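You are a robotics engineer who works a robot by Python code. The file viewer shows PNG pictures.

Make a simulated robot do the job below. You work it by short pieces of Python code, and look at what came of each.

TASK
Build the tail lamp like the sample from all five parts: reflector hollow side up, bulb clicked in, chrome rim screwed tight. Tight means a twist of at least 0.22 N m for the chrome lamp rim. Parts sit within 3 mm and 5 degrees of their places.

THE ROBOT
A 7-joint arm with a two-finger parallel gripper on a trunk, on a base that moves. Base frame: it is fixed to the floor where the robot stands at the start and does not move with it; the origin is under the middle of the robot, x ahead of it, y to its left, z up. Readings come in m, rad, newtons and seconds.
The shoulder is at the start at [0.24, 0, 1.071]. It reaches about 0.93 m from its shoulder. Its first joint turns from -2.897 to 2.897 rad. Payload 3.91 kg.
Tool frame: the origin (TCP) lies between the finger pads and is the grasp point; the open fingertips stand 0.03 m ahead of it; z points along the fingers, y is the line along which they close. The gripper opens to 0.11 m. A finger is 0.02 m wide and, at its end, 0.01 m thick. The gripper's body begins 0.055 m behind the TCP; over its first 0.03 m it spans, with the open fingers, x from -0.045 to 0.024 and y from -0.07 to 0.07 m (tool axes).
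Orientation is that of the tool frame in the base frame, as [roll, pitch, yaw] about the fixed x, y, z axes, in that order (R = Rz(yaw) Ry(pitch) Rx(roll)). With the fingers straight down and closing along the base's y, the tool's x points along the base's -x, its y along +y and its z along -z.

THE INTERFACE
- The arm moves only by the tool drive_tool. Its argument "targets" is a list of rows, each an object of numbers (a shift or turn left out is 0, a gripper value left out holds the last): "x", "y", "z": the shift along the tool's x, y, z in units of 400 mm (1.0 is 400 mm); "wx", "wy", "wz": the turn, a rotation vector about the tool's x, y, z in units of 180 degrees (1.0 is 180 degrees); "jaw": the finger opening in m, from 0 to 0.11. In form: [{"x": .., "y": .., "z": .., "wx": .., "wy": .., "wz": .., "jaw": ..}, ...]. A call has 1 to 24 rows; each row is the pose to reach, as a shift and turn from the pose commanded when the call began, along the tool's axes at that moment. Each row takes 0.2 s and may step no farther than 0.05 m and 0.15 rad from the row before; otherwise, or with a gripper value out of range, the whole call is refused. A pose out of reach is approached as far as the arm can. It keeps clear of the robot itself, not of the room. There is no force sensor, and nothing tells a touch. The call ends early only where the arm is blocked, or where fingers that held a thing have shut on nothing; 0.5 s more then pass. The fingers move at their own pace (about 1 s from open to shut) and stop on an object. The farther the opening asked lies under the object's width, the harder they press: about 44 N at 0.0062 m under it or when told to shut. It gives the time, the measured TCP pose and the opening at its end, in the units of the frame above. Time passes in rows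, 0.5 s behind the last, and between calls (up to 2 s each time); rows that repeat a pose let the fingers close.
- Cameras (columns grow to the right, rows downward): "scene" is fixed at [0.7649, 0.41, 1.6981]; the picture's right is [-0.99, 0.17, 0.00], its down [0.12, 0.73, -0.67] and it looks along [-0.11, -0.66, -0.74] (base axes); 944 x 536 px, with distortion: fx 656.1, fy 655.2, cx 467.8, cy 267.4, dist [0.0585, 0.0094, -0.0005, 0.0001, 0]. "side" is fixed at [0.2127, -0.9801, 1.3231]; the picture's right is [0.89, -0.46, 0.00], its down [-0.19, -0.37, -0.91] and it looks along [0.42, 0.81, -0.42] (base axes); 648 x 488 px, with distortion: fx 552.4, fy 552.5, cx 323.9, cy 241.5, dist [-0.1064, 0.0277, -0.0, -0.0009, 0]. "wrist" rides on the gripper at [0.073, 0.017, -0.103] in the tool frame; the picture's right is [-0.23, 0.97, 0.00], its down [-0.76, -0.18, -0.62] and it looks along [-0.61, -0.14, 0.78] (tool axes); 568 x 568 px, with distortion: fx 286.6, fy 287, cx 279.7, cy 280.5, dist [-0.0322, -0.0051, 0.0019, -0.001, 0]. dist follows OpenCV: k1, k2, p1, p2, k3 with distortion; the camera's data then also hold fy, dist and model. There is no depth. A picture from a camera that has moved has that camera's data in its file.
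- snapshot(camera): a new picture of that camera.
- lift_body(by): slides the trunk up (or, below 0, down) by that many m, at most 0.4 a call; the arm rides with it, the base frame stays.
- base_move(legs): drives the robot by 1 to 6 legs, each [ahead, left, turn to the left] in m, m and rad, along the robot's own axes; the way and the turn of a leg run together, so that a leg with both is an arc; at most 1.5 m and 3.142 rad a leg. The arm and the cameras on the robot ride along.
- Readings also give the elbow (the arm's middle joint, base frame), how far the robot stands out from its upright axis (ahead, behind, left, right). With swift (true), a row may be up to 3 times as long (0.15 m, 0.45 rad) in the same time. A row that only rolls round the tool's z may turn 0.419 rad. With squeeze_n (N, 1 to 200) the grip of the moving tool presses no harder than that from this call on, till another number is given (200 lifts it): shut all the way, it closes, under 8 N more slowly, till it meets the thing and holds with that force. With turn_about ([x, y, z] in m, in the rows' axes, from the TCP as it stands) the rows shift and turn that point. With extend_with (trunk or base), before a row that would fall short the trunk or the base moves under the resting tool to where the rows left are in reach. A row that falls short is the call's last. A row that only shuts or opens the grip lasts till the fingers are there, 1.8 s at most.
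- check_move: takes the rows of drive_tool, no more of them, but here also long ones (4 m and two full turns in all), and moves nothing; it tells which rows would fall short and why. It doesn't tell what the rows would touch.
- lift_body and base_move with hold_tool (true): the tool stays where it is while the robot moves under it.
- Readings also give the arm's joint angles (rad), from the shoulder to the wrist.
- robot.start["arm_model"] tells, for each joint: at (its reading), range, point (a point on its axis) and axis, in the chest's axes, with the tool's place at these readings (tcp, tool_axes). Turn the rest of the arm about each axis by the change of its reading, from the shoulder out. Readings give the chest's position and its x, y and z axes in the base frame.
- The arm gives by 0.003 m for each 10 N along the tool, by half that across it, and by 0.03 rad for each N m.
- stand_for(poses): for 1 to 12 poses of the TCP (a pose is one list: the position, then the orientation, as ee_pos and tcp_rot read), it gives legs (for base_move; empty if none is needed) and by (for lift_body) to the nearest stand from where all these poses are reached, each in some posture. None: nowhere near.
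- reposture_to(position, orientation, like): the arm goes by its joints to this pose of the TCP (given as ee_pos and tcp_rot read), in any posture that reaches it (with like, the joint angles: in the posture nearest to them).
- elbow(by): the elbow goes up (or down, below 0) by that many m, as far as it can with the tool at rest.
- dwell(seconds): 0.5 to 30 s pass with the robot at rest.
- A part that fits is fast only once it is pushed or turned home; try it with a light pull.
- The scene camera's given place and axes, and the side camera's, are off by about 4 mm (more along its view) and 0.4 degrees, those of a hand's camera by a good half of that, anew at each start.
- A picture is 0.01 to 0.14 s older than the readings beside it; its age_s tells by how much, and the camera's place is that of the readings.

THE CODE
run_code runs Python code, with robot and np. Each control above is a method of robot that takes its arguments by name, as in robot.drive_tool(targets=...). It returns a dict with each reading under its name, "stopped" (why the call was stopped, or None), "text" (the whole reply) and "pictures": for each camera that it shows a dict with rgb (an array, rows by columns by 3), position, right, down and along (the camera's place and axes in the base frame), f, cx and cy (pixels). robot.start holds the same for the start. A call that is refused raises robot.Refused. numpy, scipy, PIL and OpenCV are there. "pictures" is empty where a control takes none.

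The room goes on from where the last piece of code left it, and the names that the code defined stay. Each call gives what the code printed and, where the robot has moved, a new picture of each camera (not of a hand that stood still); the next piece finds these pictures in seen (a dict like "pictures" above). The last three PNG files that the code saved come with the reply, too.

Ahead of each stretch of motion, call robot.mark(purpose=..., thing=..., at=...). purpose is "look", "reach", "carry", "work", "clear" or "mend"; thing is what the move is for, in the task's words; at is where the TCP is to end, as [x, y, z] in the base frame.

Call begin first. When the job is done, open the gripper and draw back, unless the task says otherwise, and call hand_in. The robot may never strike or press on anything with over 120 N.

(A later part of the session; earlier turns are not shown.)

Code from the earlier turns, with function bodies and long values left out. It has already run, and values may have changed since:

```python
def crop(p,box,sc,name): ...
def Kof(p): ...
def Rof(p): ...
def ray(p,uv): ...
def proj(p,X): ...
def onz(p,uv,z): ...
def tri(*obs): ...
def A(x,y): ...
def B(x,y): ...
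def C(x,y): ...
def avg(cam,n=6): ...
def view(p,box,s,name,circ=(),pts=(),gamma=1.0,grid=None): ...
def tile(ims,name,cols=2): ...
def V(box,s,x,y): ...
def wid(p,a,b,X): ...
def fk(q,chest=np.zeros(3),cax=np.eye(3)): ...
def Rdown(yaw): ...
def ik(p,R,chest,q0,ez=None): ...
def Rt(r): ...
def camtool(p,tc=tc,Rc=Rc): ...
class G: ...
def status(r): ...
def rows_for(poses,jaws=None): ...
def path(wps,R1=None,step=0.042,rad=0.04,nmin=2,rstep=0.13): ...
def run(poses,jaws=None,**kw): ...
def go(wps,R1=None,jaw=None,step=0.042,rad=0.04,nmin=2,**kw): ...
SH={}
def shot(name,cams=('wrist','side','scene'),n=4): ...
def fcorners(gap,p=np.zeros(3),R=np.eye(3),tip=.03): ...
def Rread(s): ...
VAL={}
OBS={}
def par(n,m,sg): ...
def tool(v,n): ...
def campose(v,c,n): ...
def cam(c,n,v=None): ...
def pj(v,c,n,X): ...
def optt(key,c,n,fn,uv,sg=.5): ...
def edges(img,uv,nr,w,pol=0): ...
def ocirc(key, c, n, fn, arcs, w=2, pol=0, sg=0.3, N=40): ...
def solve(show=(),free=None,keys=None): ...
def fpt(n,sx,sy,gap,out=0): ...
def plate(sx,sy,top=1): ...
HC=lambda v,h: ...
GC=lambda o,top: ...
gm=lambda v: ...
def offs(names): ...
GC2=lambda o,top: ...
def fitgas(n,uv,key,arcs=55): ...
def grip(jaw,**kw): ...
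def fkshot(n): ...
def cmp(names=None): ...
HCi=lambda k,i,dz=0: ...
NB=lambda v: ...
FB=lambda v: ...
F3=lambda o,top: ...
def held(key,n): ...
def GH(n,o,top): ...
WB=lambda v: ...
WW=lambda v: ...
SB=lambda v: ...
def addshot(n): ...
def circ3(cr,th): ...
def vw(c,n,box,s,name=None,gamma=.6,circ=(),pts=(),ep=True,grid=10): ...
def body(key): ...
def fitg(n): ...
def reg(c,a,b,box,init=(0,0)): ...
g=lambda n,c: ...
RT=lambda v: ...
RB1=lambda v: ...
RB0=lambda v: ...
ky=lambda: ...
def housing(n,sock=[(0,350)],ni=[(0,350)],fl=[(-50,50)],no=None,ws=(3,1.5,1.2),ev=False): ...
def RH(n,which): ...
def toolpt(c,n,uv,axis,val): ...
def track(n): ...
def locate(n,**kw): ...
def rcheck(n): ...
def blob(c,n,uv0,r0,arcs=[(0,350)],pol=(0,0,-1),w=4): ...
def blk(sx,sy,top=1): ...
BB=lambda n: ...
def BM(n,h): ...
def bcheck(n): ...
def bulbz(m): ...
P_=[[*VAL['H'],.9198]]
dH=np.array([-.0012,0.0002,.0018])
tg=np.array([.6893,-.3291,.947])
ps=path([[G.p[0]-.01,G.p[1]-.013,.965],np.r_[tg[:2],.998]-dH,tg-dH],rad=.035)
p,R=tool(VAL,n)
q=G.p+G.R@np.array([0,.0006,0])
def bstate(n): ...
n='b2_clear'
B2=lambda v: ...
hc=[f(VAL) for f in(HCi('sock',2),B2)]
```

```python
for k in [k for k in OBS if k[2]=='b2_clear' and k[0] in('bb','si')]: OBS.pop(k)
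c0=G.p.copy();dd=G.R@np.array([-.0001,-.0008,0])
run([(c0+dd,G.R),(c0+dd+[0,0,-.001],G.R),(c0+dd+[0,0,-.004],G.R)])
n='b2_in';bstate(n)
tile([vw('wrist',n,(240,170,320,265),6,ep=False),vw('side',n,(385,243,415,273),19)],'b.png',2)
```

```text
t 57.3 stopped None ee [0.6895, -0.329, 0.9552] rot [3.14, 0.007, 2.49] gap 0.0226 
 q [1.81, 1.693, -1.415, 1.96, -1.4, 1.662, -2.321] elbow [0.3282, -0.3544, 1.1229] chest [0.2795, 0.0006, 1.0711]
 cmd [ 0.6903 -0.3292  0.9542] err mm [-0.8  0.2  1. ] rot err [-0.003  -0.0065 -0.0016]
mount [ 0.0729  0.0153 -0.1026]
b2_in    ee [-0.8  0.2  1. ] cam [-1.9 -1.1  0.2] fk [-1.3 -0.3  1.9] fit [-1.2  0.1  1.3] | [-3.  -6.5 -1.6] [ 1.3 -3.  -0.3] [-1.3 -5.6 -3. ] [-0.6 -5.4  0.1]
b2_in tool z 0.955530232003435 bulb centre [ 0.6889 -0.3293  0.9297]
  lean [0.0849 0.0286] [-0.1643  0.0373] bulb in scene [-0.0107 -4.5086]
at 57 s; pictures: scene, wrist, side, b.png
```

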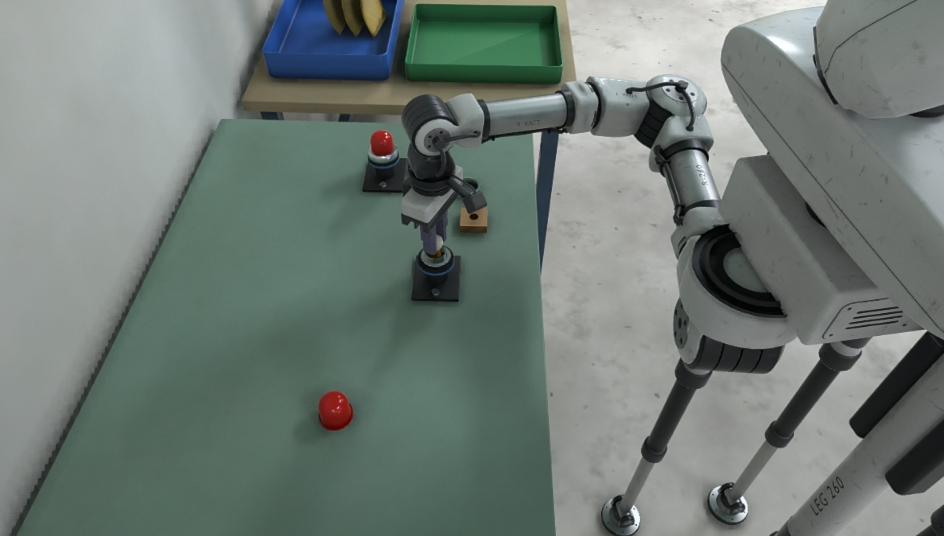

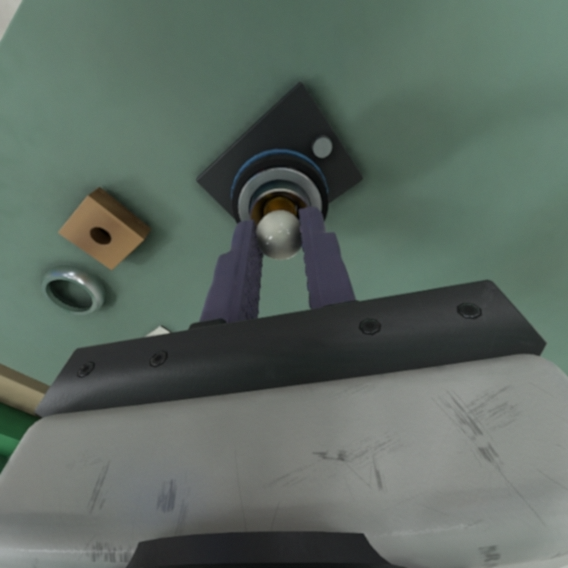

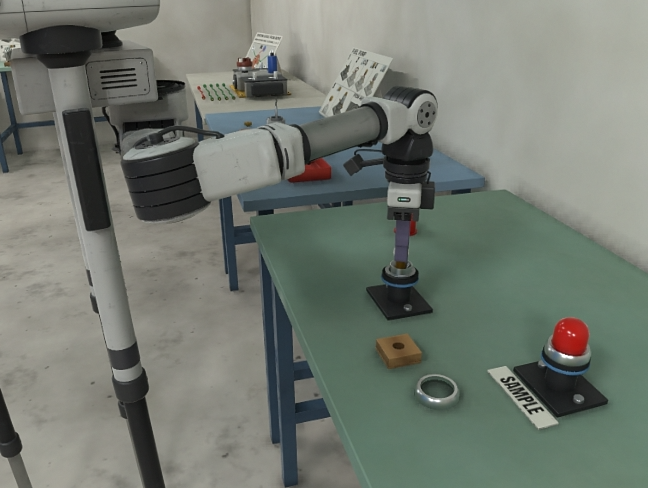

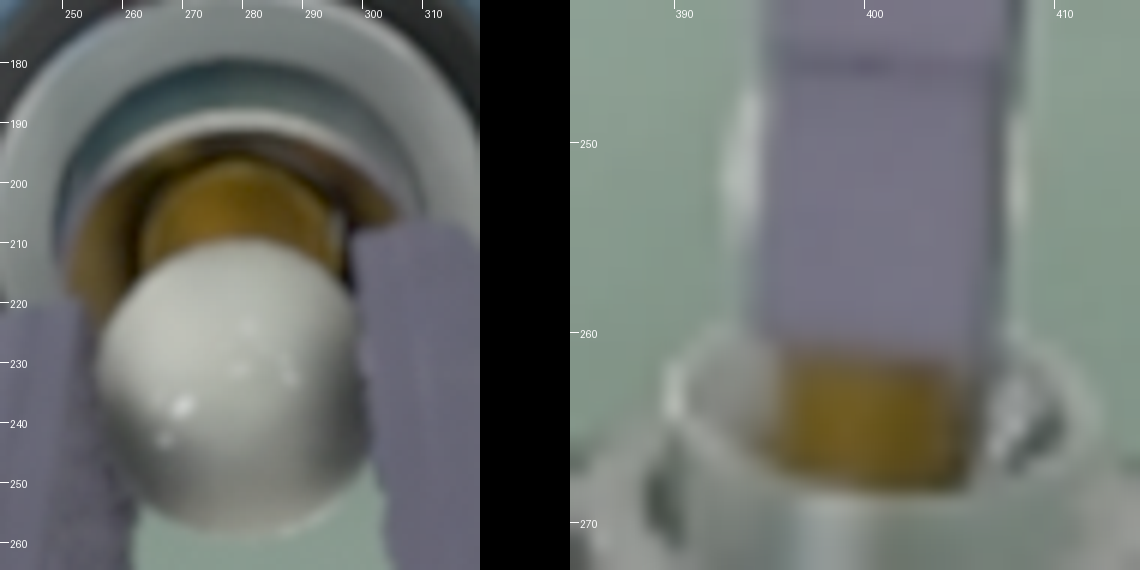

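```python
robot.mark(purpose='work',thing='bulb',at=[.689,-.329,.9437])
go([G.p+[0,0,-.0180]],step=.005)
bstate('b2_push')
```

```text
t 58.5 stopped None ee [0.6898, -0.3284, 0.9433] rot [3.14, 0.009, 2.49] gap 0.0226 
 q [1.808, 1.677, -1.436, 1.963, -1.424, 1.646, -2.32] elbow [0.33, -0.3541, 1.114] chest [0.2786, 0.0009, 1.0698]
 cmd [ 0.6903 -0.3292  0.9362] err mm [-0.5  0.8  7.1] rot err [-0.0042 -0.0081 -0.0016]
mount [ 0.0722  0.0159 -0.1051]
b2_push  ee [-0.5  0.8  7.1] cam [-0.5 -0.4  9. ] fk [ 0.5 -1.2  7.9] fit [-0.8 -0.2  8.4] | [-4.2 -8.1 -1.6] [-0.5 -6.7  0.3] [-2.  -8.4 -3.5] [-3.  -8.  -0.9]
b2_push tool z 0.9446301000288445 bulb centre [ 0.6889 -0.3292  0.9199]
  lean [-0.663  -0.3548] [1.4988 0.0373] bulb in scene [ 0.0544 -0.0586]
at 59 s; pictures: scene, wrist, side
```

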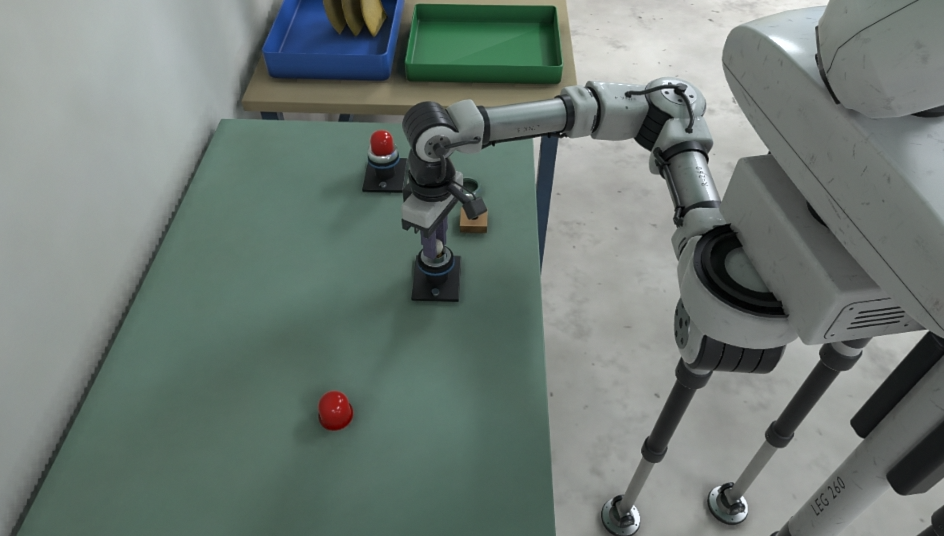

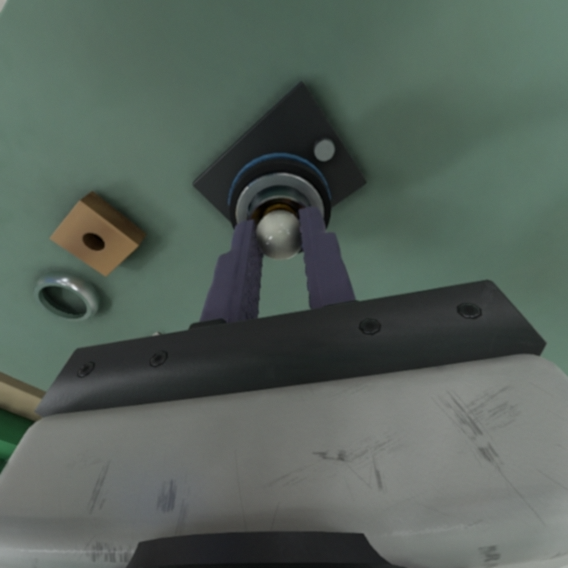

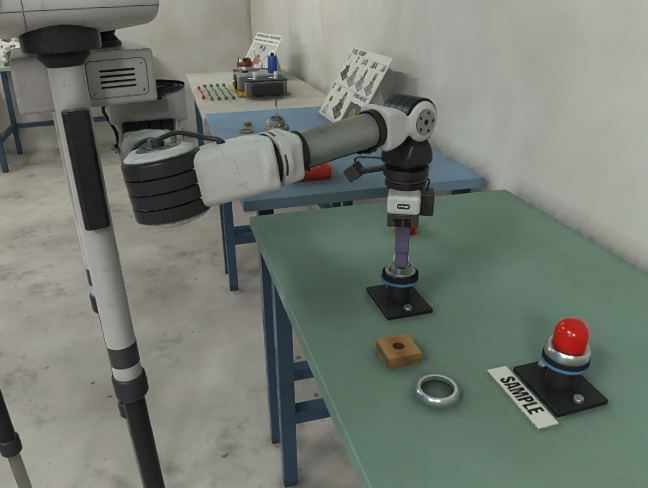

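```python
c0=G.p.copy()
run([(c0+[0,0,.0035],G.R),(c0+[0,0,.007],G.R),(c0+[0,0,.0082],G.R),(c0+[0,0,.0083],G.R)])
bstate('b2_pull')
```

```text
t 59.6 stopped None ee [0.6897, -0.3285, 0.9434] rot [3.136, 0.007, 2.491] gap 0.0226 
 q [1.812, 1.679, -1.433, 1.965, -1.419, 1.648, -2.321] elbow [0.3297, -0.3533, 1.1164] chest [0.2796, 0.0003, 1.0709]
 cmd [ 0.6903 -0.3292  0.9445] err mm [-0.6  0.7 -1.1] rot err [ 0.0002 -0.009  -0.0006]
mount [ 0.0721  0.0169 -0.1047]
b2_pull  ee [-0.6  0.7 -1.1] cam [-0.1 -0.2  0.5] fk [-1.1 -1.1  1.1] fit [-0.8 -0.4  0.1] | [ 0.2 -9.  -0.6] [ 1.3 -7.  -1.1] [-0.3 -7.7 -3.8] [ 0.9 -8.1 -0.2]
b2_pull tool z 0.9446236632826713 bulb centre [ 0.6889 -0.3292  0.92  ]
  lean [0.3261 0.089 ] [-0.3599  0.2845] bulb in scene [ 0.0077 -0.1026]
at 60 s; pictures: scene, wrist, side
```

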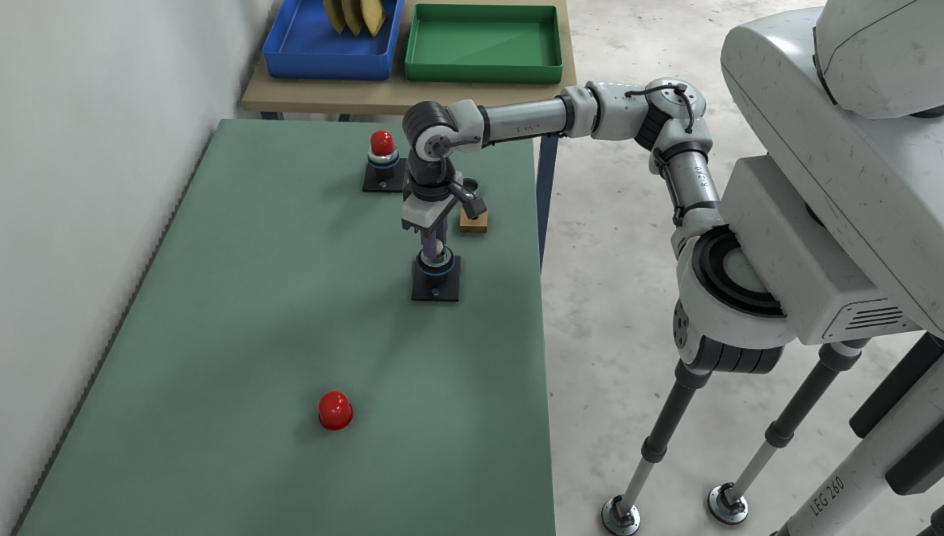

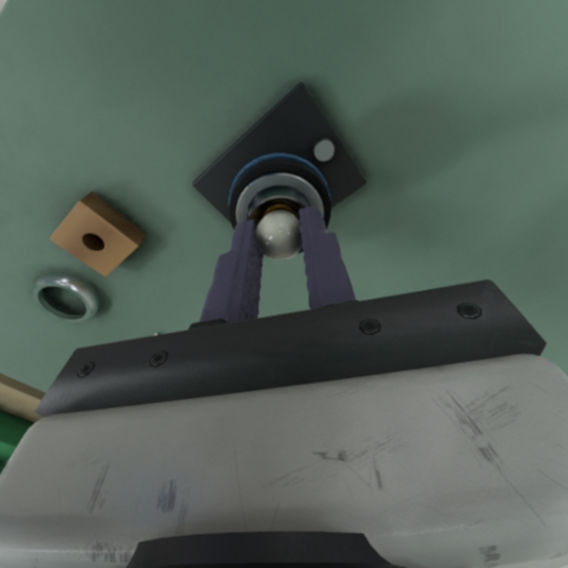

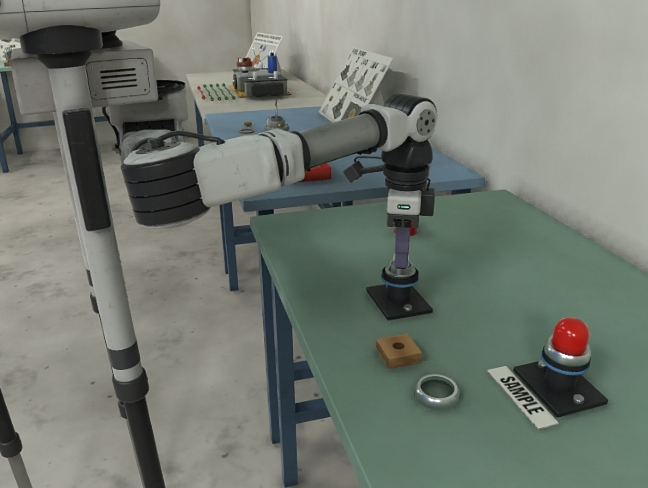

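```python
robot.mark(purpose='clear',thing='bulb',at=[.689,-.329,.985])
q=G.p+[0,0,-.002]
run([(q,G.R)]*3,[None,None,.078])
bstate('b2_rel')
a=blob('scene','b2_rel',(434.9,246.5),np.array([7.6,8.3]),[(-30,200)],pol=-1,w=2);print(a,blob('scene','b_rel',(434.9,246.5),np.array([7.6,8.3]),[(-30,200)],pol=-1,w=2))
tile([vw('wrist',m,(230,165,330,275),5,pts=P_,ep=False) for m in('b_rel','b2_rel')]+[vw('scene',m,(420,230,452,264),15,pts=P_,ep=False) for m in('b_rel','b2_rel')],'b.png',2)
```

```text
t 60.9 stopped None ee [0.689, -0.3297, 0.9445] rot [3.139, 0.003, 2.49] gap 0.0778 
 q [1.812, 1.677, -1.436, 1.963, -1.419, 1.649, -2.325] elbow [0.3297, -0.3533, 1.1164] chest [0.2793, 0.0002, 1.071]
 cmd [ 0.6903 -0.3292  0.9425] err mm [-1.3 -0.5  2. ] rot err [ 0.0002 -0.004  -0.0016]
mount [ 0.0724  0.0165 -0.1007]
b2_rel   ee [-1.3 -0.5  2. ] cam [-1.3 -1.2 -0.7] fk [-1.6 -1.6  1.6] fit [-1.9 -1.1  0.9] | [ 0.2 -4.  -1.6] [ 4.1 -0.4 -0.1] [ 2.4 -4.6 -2.1] [ 3.5 -4.2 -0.9]
b2_rel tool z 0.943400852267232 bulb centre [ 0.689  -0.3291  0.9208]
  lean [-0.0169  0.0233] [ 0.021  -0.0263] bulb in scene [-0.7909 -1.2116]
[434.8694 246.4144   7.5431   8.2469] [434.7175 245.7743   7.5266   8.3286]
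at 61 s; pictures: scene, wrist, side, b.png
```

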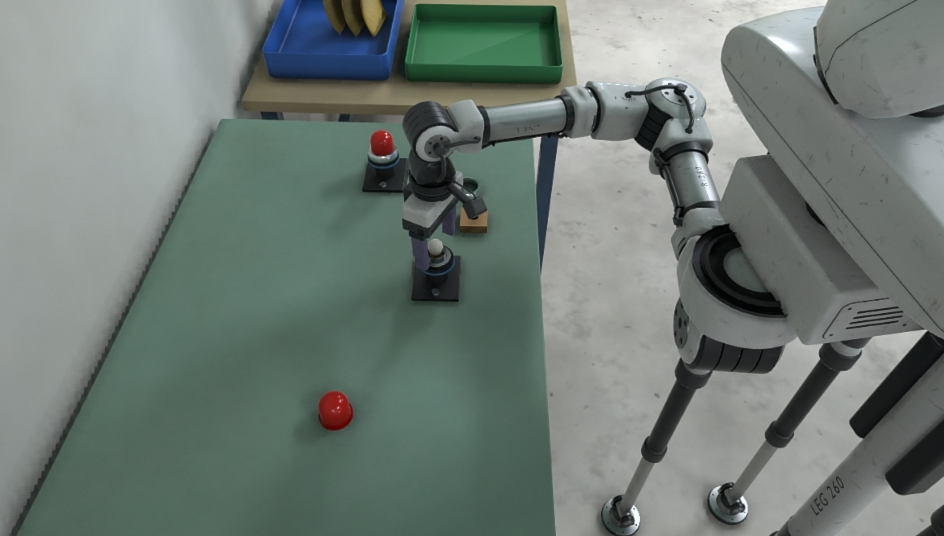

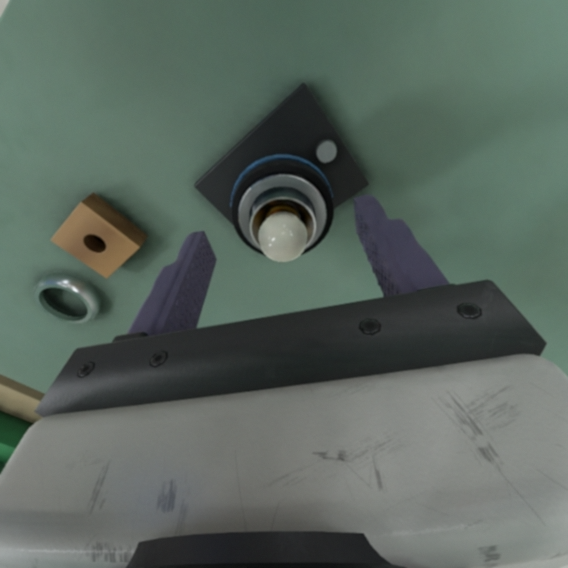

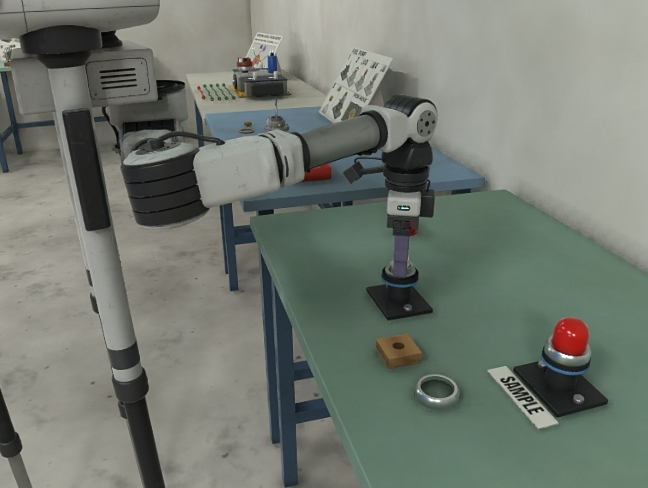

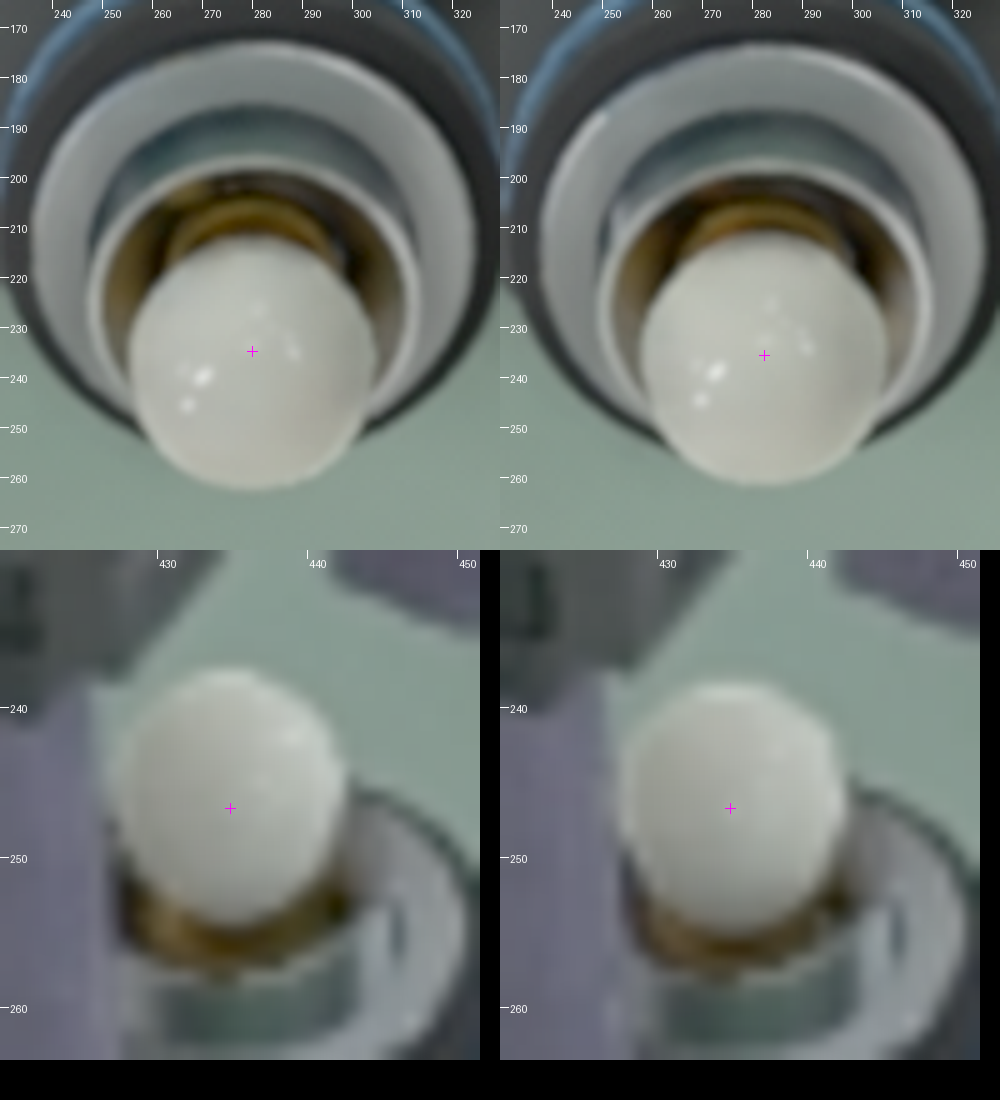

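```python
par('lens',[.8699,-.0946],.002);par('lensd',[.0248,.021],.001)
LF=lambda v:(*v['lens'],v['zt'][0],v['lensd'][0]);RED=(-2,1,1)
for w in(2,1.2):
    ocirc('lf','wrist','l_hover',LF,[(-80,80)],w,RED);ocirc('lf','wrist','r_hover',LF,[(-70,70)],w+1,RED);ocirc('lf','scene','start',LF,[(-80,80)],w,RED);ocirc('lf','side','start',LF,[(-80,80)],w,RED)
    solve(['lens','lensd'],free=['lens','lensd','Tl_hover'],keys=[k for k in OBS if k[0]=='lf'])
cmp(['l_hover']);print(reg('scene','start','b2_rel',(312,385,358,435)))
d=tool(VAL,'l_hover')[0]-SH['l_hover']['cmd'][0];tg=np.r_[VAL['lens'],.8835]
robot.mark(purpose='reach',thing='red lens',at=tg.tolist())
go([[G.p[0],G.p[1],.995],np.r_[tg[:2],.965]-d,tg-d],rad=.04)
n='l_down';shot(n);addshot(n)
for w in(3,1.2):
    ocirc('lf','wrist',n,LF,[(-80,80)],w,RED);solve(free=['T'+n],keys=[k for k in OBS if k[2]==n])
cmp([n]);p,R=tool(VAL,n);print('lens in tool',R.T@(np.array(LF(VAL)[:3])-p))
vw('wrist',n,(195,150,365,300),5,'a.png',gamma=.7,circ=[LF(VAL)])
```

```text
lens [ 0.8695 -0.0939] +-mm [0.11 0.15]
lensd [0.0247 0.021 ] +-mm [0.11 1.  ]
bad: []
lens [ 0.8695 -0.0939] +-mm [0.11 0.15]
lensd [0.0248 0.021 ] +-mm [0.11 1.  ]
bad: []
l_hover  ee [-0.5 -1.3  0.1] cam [-1.  -1.9  0.5] fk [-0.1 -2.5  1. ] fit [-1.  -1.3  0.3] | [-2.7  0.8 -2.6] [-0.6  2.4 -1.9] [-3.   1.1 -6.8] [-1.9  1.9 -3.1]
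[0.0292 0.0396]
t 63.7 stopped None ee [0.8679, -0.0929, 0.8867] rot [3.141, 0.003, 2.49] gap 0.0778 
 q [1.098, 1.688, -1.611, 1.817, -1.468, 1.501, -1.775] elbow [0.5735, -0.3033, 1.1093] chest [0.2794, 0.0002, 1.071]
 cmd [ 0.8705 -0.0926  0.8832] err mm [-2.6 -0.3  3.5] rot err [-0.0013 -0.0027 -0.0016]
mount [ 0.071   0.0169 -0.1015]
bad: []
bad: []
l_down   ee [-2.6 -0.3  3.5] cam [-1.5 -1.7  1.6] fk [-0.8 -1.1  3. ] fit [-1.9 -1.1  2.4] | [-1.3 -2.7 -1.6] [ 2.   1.4 -2.3] [ 0.7 -2.9 -3.5] [ 0.4 -1.1 -1.8]
lens in tool [-0.0008  0.0004  0.0452]
at 64 s; pictures: scene, wrist, side, a.png
```

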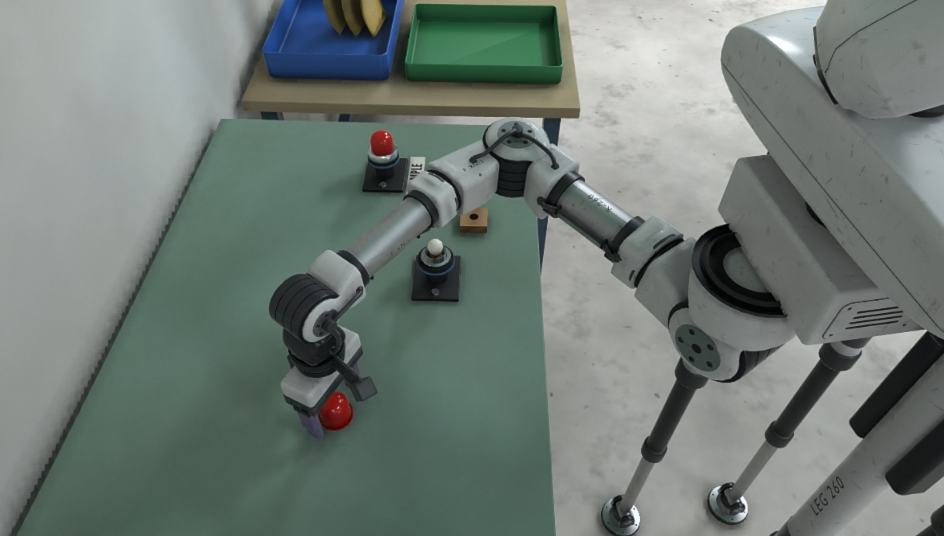

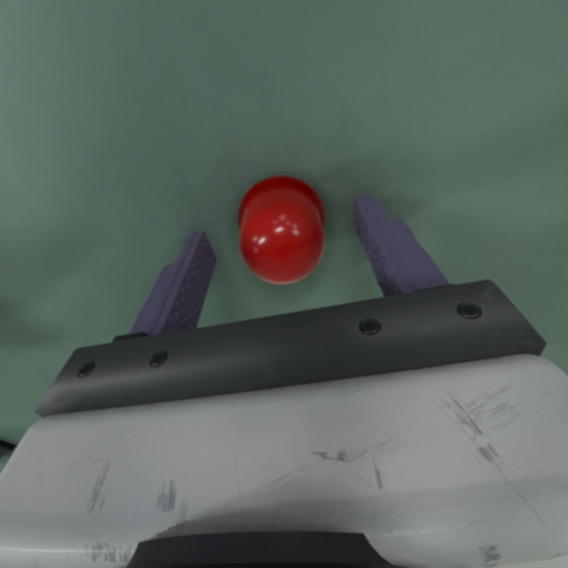

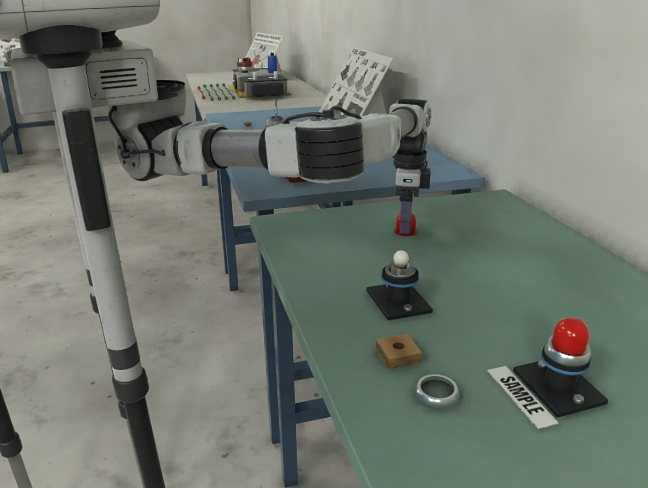

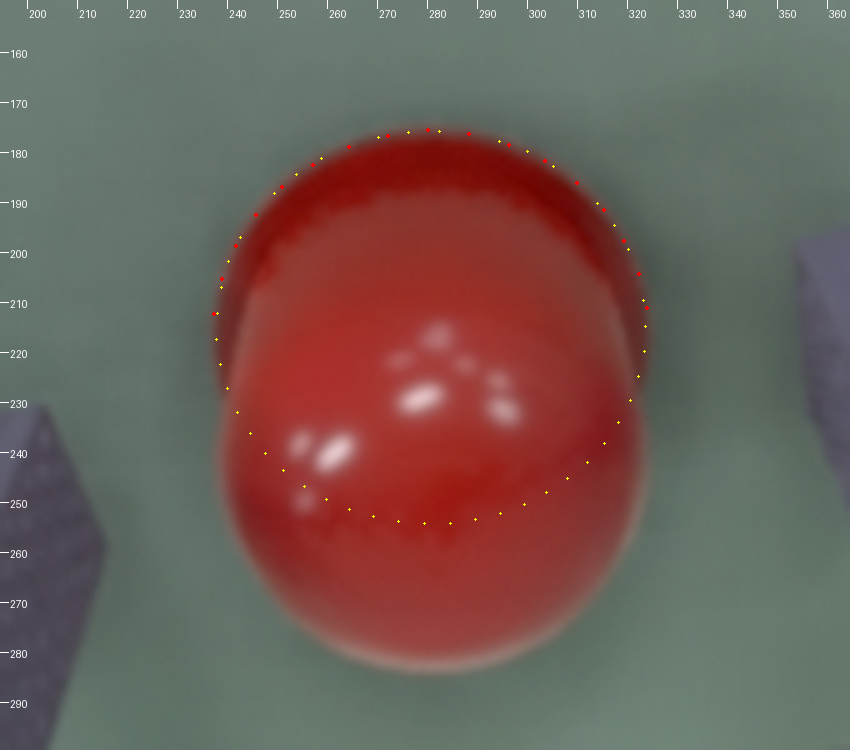

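```python
r=grip(0,squeeze_n=18)
shot('l_grip');addshot('l_grip')
if 0.037<r['finger_gap']<0.045:
    H=VAL['H']+[.0002,-.0002]-(G.R@[-.0008,0,0])[:2];dH=np.array([-.0015,-.0003,.0012])
    robot.mark(purpose='carry',thing='red lens',at=[*H.tolist(),.9455])
    ps=path([[G.p[0],G.p[1],.975],np.r_[H,1.025]-dH,np.r_[H,.959]-dH],rad=.035,step=.036)
    print(np.array([p for p,R in ps])[-6:])
    run(ps)
    n='l_over';locate(n,sock=None,ni=None,fl=[(-65,65)],no=[(-50,50)])
    par('lh',[-.0008,0,.0452],[.001,.0003,.0008]);LH=lambda n:(lambda v:(*held('lh',n)(v),v['lensd'][0]))
    for w in(2,1.2):
        ocirc('lf','wrist',n,LH(n),[(-65,65)],w,RED);ocirc('lf','side',n,LH(n),[(-85,-30),(30,85)],1.4,RED);ocirc('lf','scene',n,LH(n),[(-5,85)],1.4,RED)
        solve(['lh'],free=['lh','T'+n],keys=[k for k in OBS if k[2]==n])
    print(held('lh',n)(VAL),'H-held',VAL['H']-held('lh',n)(VAL)[:2])
    hc=[f(VAL) for f in(HCi('neck',1),LH(n))]
    tile([vw('wrist',n,(215,140,345,290),4.6,circ=hc),vw('side',n,(377,230,423,285),13,circ=hc),vw('scene',n,(412,220,458,275),13,circ=hc)],'b.png',3)
```

```text
t 66.1 stopped None ee [0.8678, -0.0929, 0.8868] rot [3.141, 0.003, 2.49] gap 0.0416 
 q [1.1, 1.688, -1.611, 1.819, -1.468, 1.501, -1.775] elbow [0.5735, -0.3033, 1.1093] chest [0.2793, 0.0003, 1.071]
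 cmd [ 0.8705 -0.0926  0.8832] err mm [-2.7 -0.3  3.6] rot err [-0.0013 -0.0027 -0.0016]
mount [ 0.0711  0.0169 -0.1015]
[[ 0.7355 -0.2692  1.0115]
 [ 0.7141 -0.2972  1.0173]
 [ 0.694  -0.3235  1.0117]
 [ 0.6902 -0.3284  0.9851]
 [ 0.6902 -0.3284  0.9667]
 [ 0.6902 -0.3284  0.9578]]
t 69.7 stopped None ee [0.6889, -0.3294, 0.9592] rot [3.141, 0.003, 2.49] gap 0.0416 
 q [1.815, 1.745, -1.443, 1.955, -1.361, 1.62, -2.334] elbow [0.3282, -0.3486, 1.1382] chest [0.2791, 0.0011, 1.0706]
 cmd [ 0.6902 -0.3284  0.9578] err mm [-1.3 -1.   1.4] rot err [-0.0013 -0.0027 -0.0016]
mount [ 0.0726  0.0157 -0.1034]
l_over   ee [-1.3 -1.   1.4] cam [-1.9 -2.3  1.5] fk [-1.2 -1.3  0.9] fit [-1.7 -1.5  1. ] | [-1.3 -2.7 -1.6] [1.8 0.1 0.5] [ 0.5 -2.3 -1.1] [ 0.9 -2.8  0. ]
lh [-0.0007  0.0001  0.046 ] +-mm [0.11 0.1  0.26]
bad: []
lh [-0.0007  0.0001  0.046 ] +-mm [0.11 0.11 0.26]
bad: []
[ 0.6893 -0.3302  0.9127] H-held [-0.0001  0.0012]
at 70 s; pictures: scene, wrist, side, b.png
```

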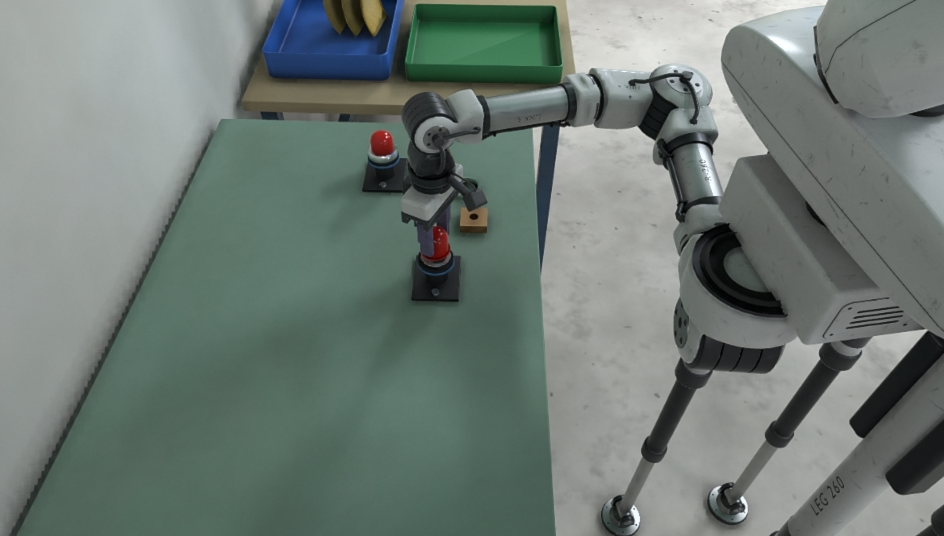

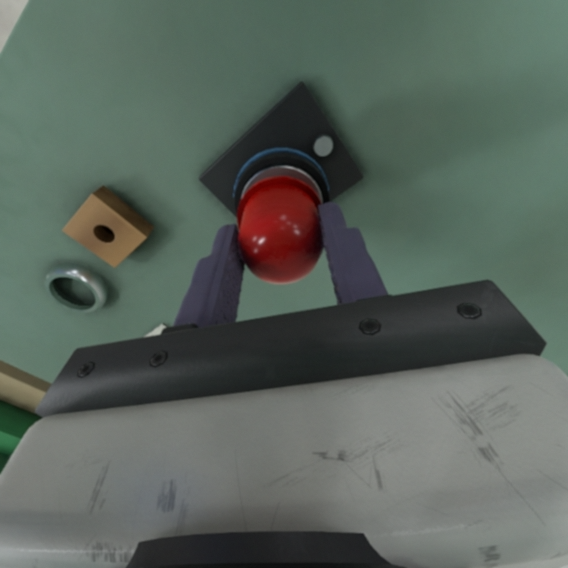

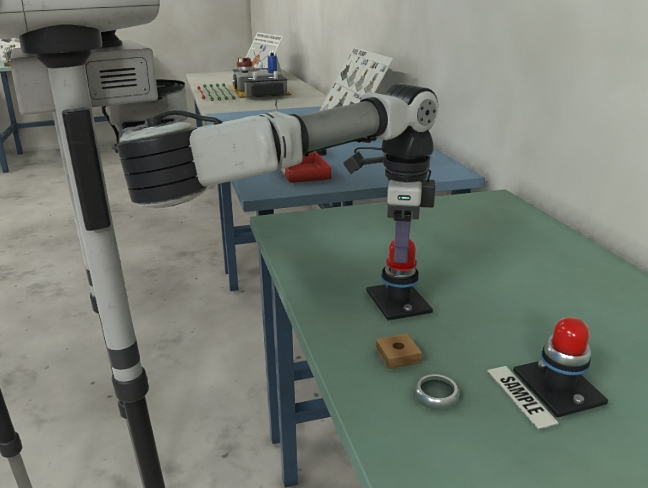

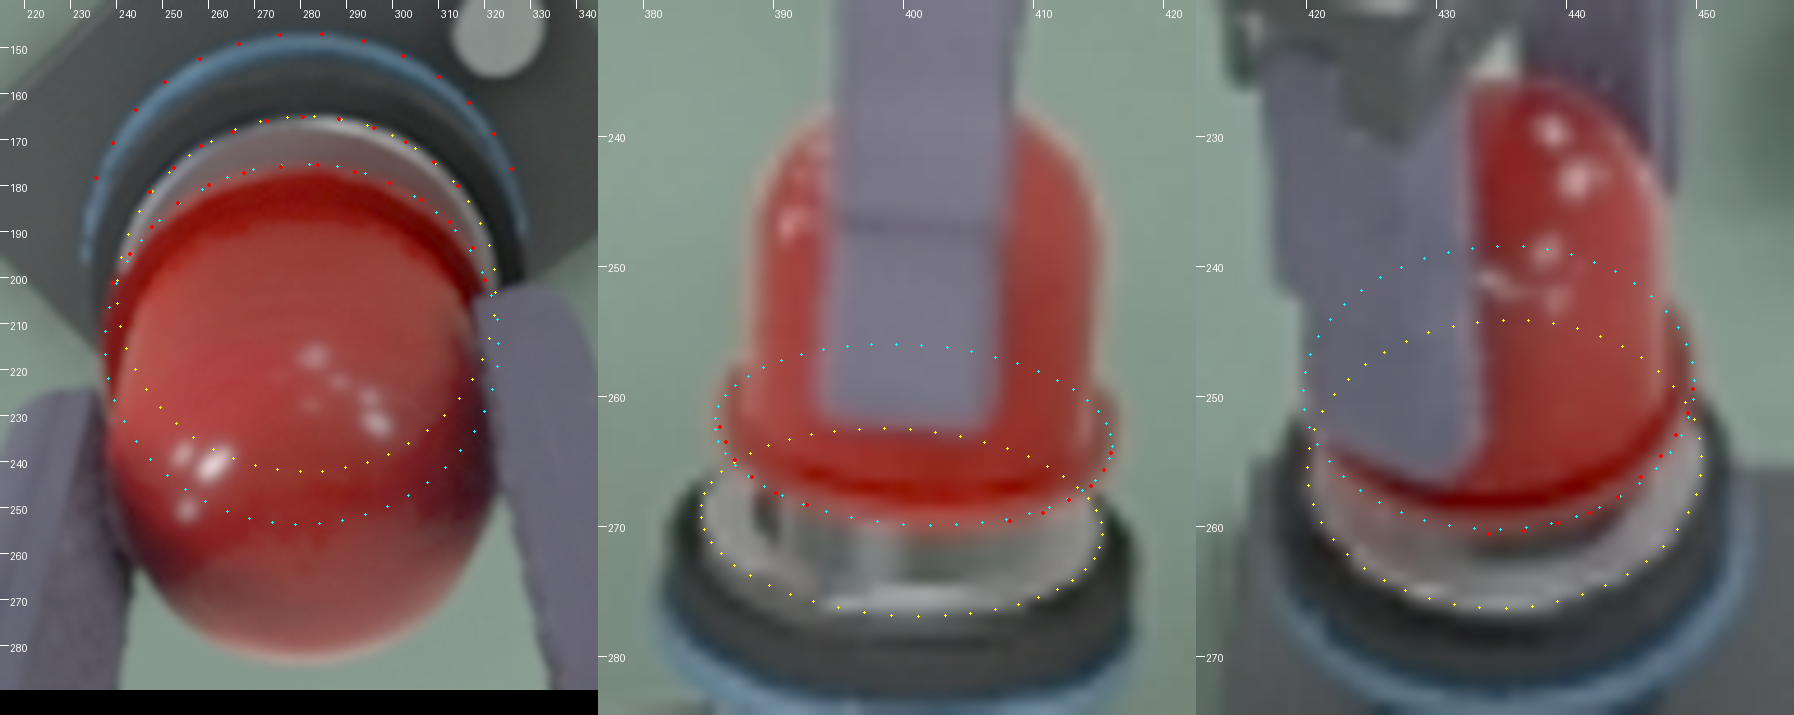

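```python
c0=G.p.copy();dxy=np.array([0,.0009])
run([(c0+np.r_[dxy,-.0002],G.R),(c0+np.r_[dxy,-.0018],G.R),(c0+np.r_[dxy,-.0055],G.R)])
def lcheck(n):
    locate(n,sock=None,ni=None,fl=[(-65,65)],no=None)
    print(held('lh',n)(VAL),'H-held',VAL['H']-held('lh',n)(VAL)[:2],'lean',reg('side','l_over',n,(85,55,135,100)))
    hc=[f(VAL) for f in(HCi('neck',1),LH(n))]
    tile([vw('wrist',n,(215,140,345,290),4.6,circ=hc[1:]),vw('side',n,(377,235,423,290),13,circ=hc),vw('scene',n,(412,222,458,277),13,circ=hc)],'b.png',3)
lcheck('l_in')
```

```text
t 70.6 stopped None ee [0.6888, -0.3277, 0.9533] rot [3.141, 0.003, 2.49] gap 0.0416 
 q [1.815, 1.74, -1.452, 1.962, -1.37, 1.613, -2.328] elbow [0.3293, -0.3529, 1.1357] chest [0.2792, 0.0011, 1.0706]
 cmd [ 0.6902 -0.3275  0.9523] err mm [-1.4 -0.2  1. ] rot err [-0.0013 -0.0027 -0.0016]
mount [ 0.0716  0.0168 -0.1026]
l_in     ee [-1.4 -0.2  1. ] cam [-0.5 -1.2  0.3] fk [-1.3 -1.1  1.4] fit [-1.6 -0.8  1.4] | [-1.3 -2.7 -1.6] [ 1.6 -0.4  0.1] [-0.8 -1.8 -2.2] [ 0.3 -2.2 -0.1]
[ 0.6894 -0.3287  0.9077] H-held [-0.0002 -0.0003] lean [0.0575 0.0172]
at 71 s; pictures: scene, wrist, side, b.png
```

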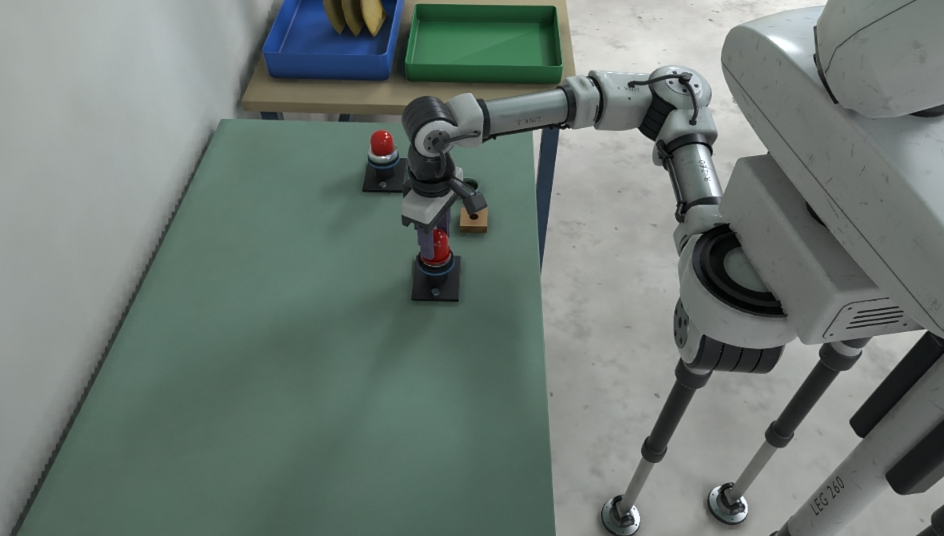

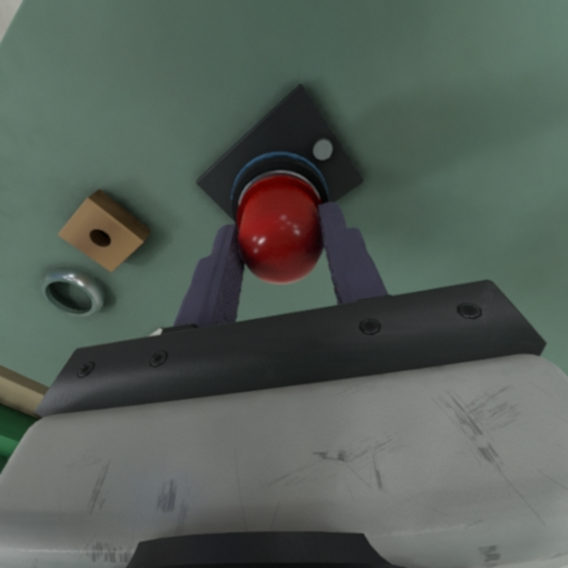

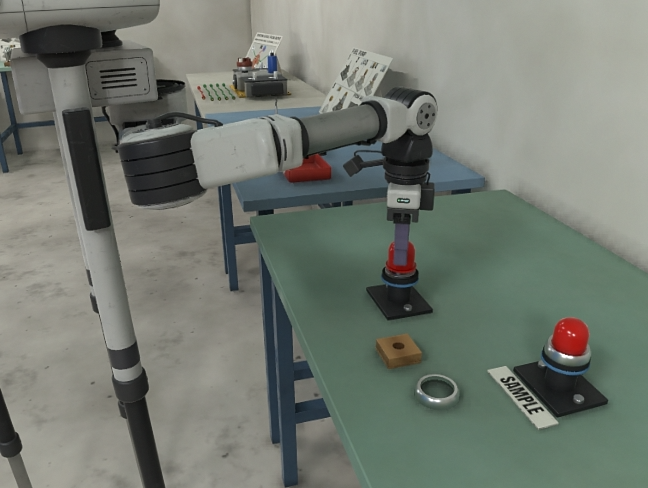

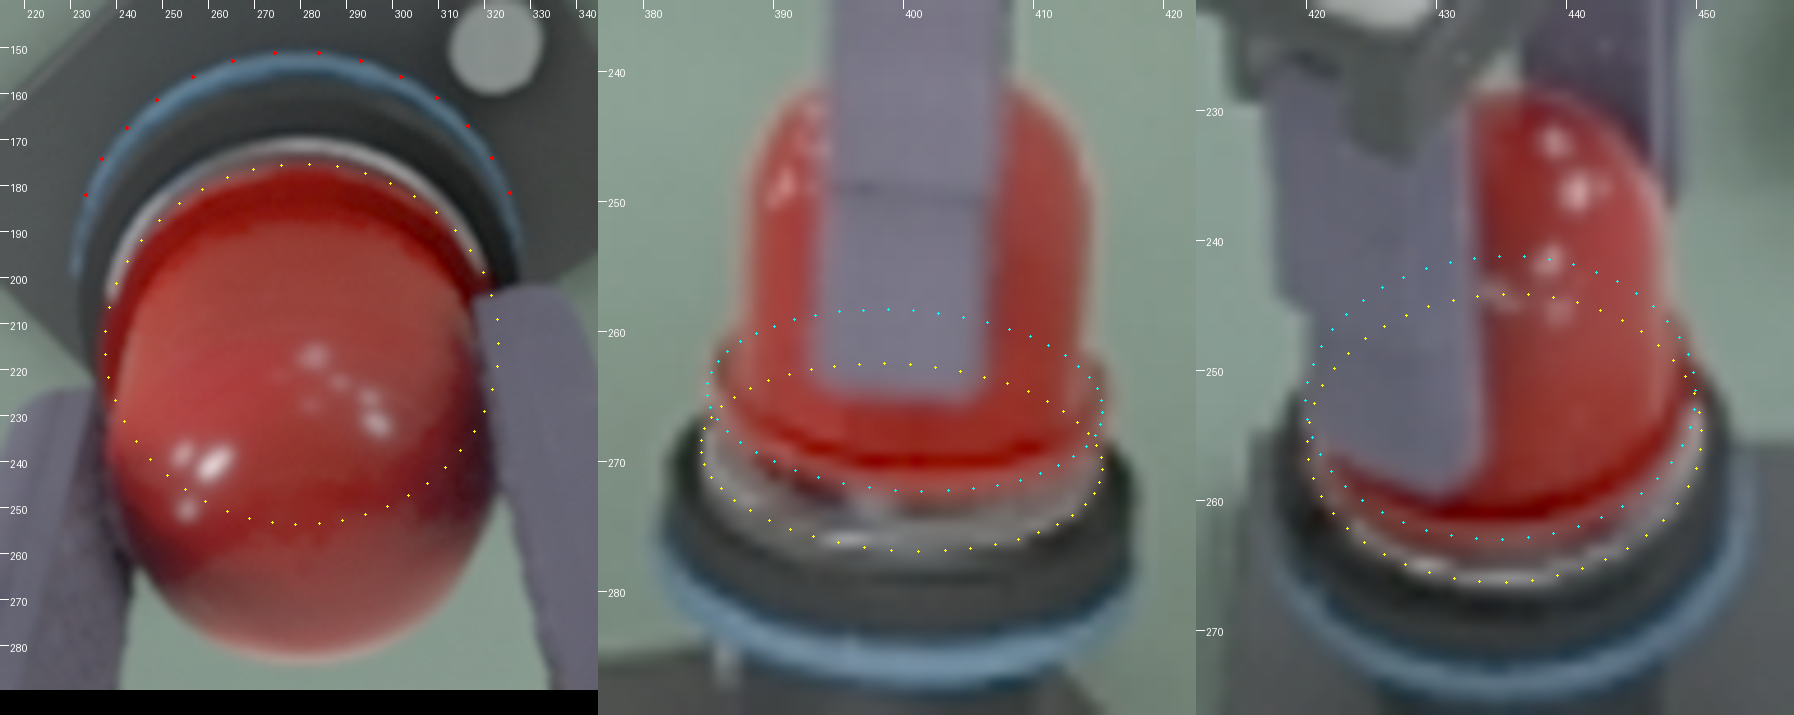

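```python
go([G.p+[-.0002,-.0003,-.009]],step=.005)
lcheck('l_seat')
```

```text
t 71.4 stopped None ee [0.6891, -0.3287, 0.9463] rot [3.141, 0.003, 2.49] gap 0.0416 
 q [1.813, 1.731, -1.464, 1.963, -1.384, 1.604, -2.327] elbow [0.3281, -0.3501, 1.1315] chest [0.279, 0.0011, 1.0707]
 cmd [ 0.69   -0.3278  0.9433] err mm [-0.9 -0.9  3. ] rot err [-0.0013 -0.0027 -0.0016]
mount [ 0.0722  0.018  -0.1038]
l_seat   ee [-0.9 -0.9  3. ] cam [ 0.2 -0.6  3.5] fk [ 0.1 -1.6  3.6] fit [-0.4 -0.9  3.3] | [-1.3 -2.7 -1.6] [ 1.3 -0.4  0.5] [-1.6 -3.5 -2.7] [-0.3 -2.2 -0.2]
[ 0.6904 -0.3291  0.9006] H-held [-0.0012  0.0001] lean [0.0572 0.0184]
at 71 s; pictures: scene, wrist, side, b.png
```

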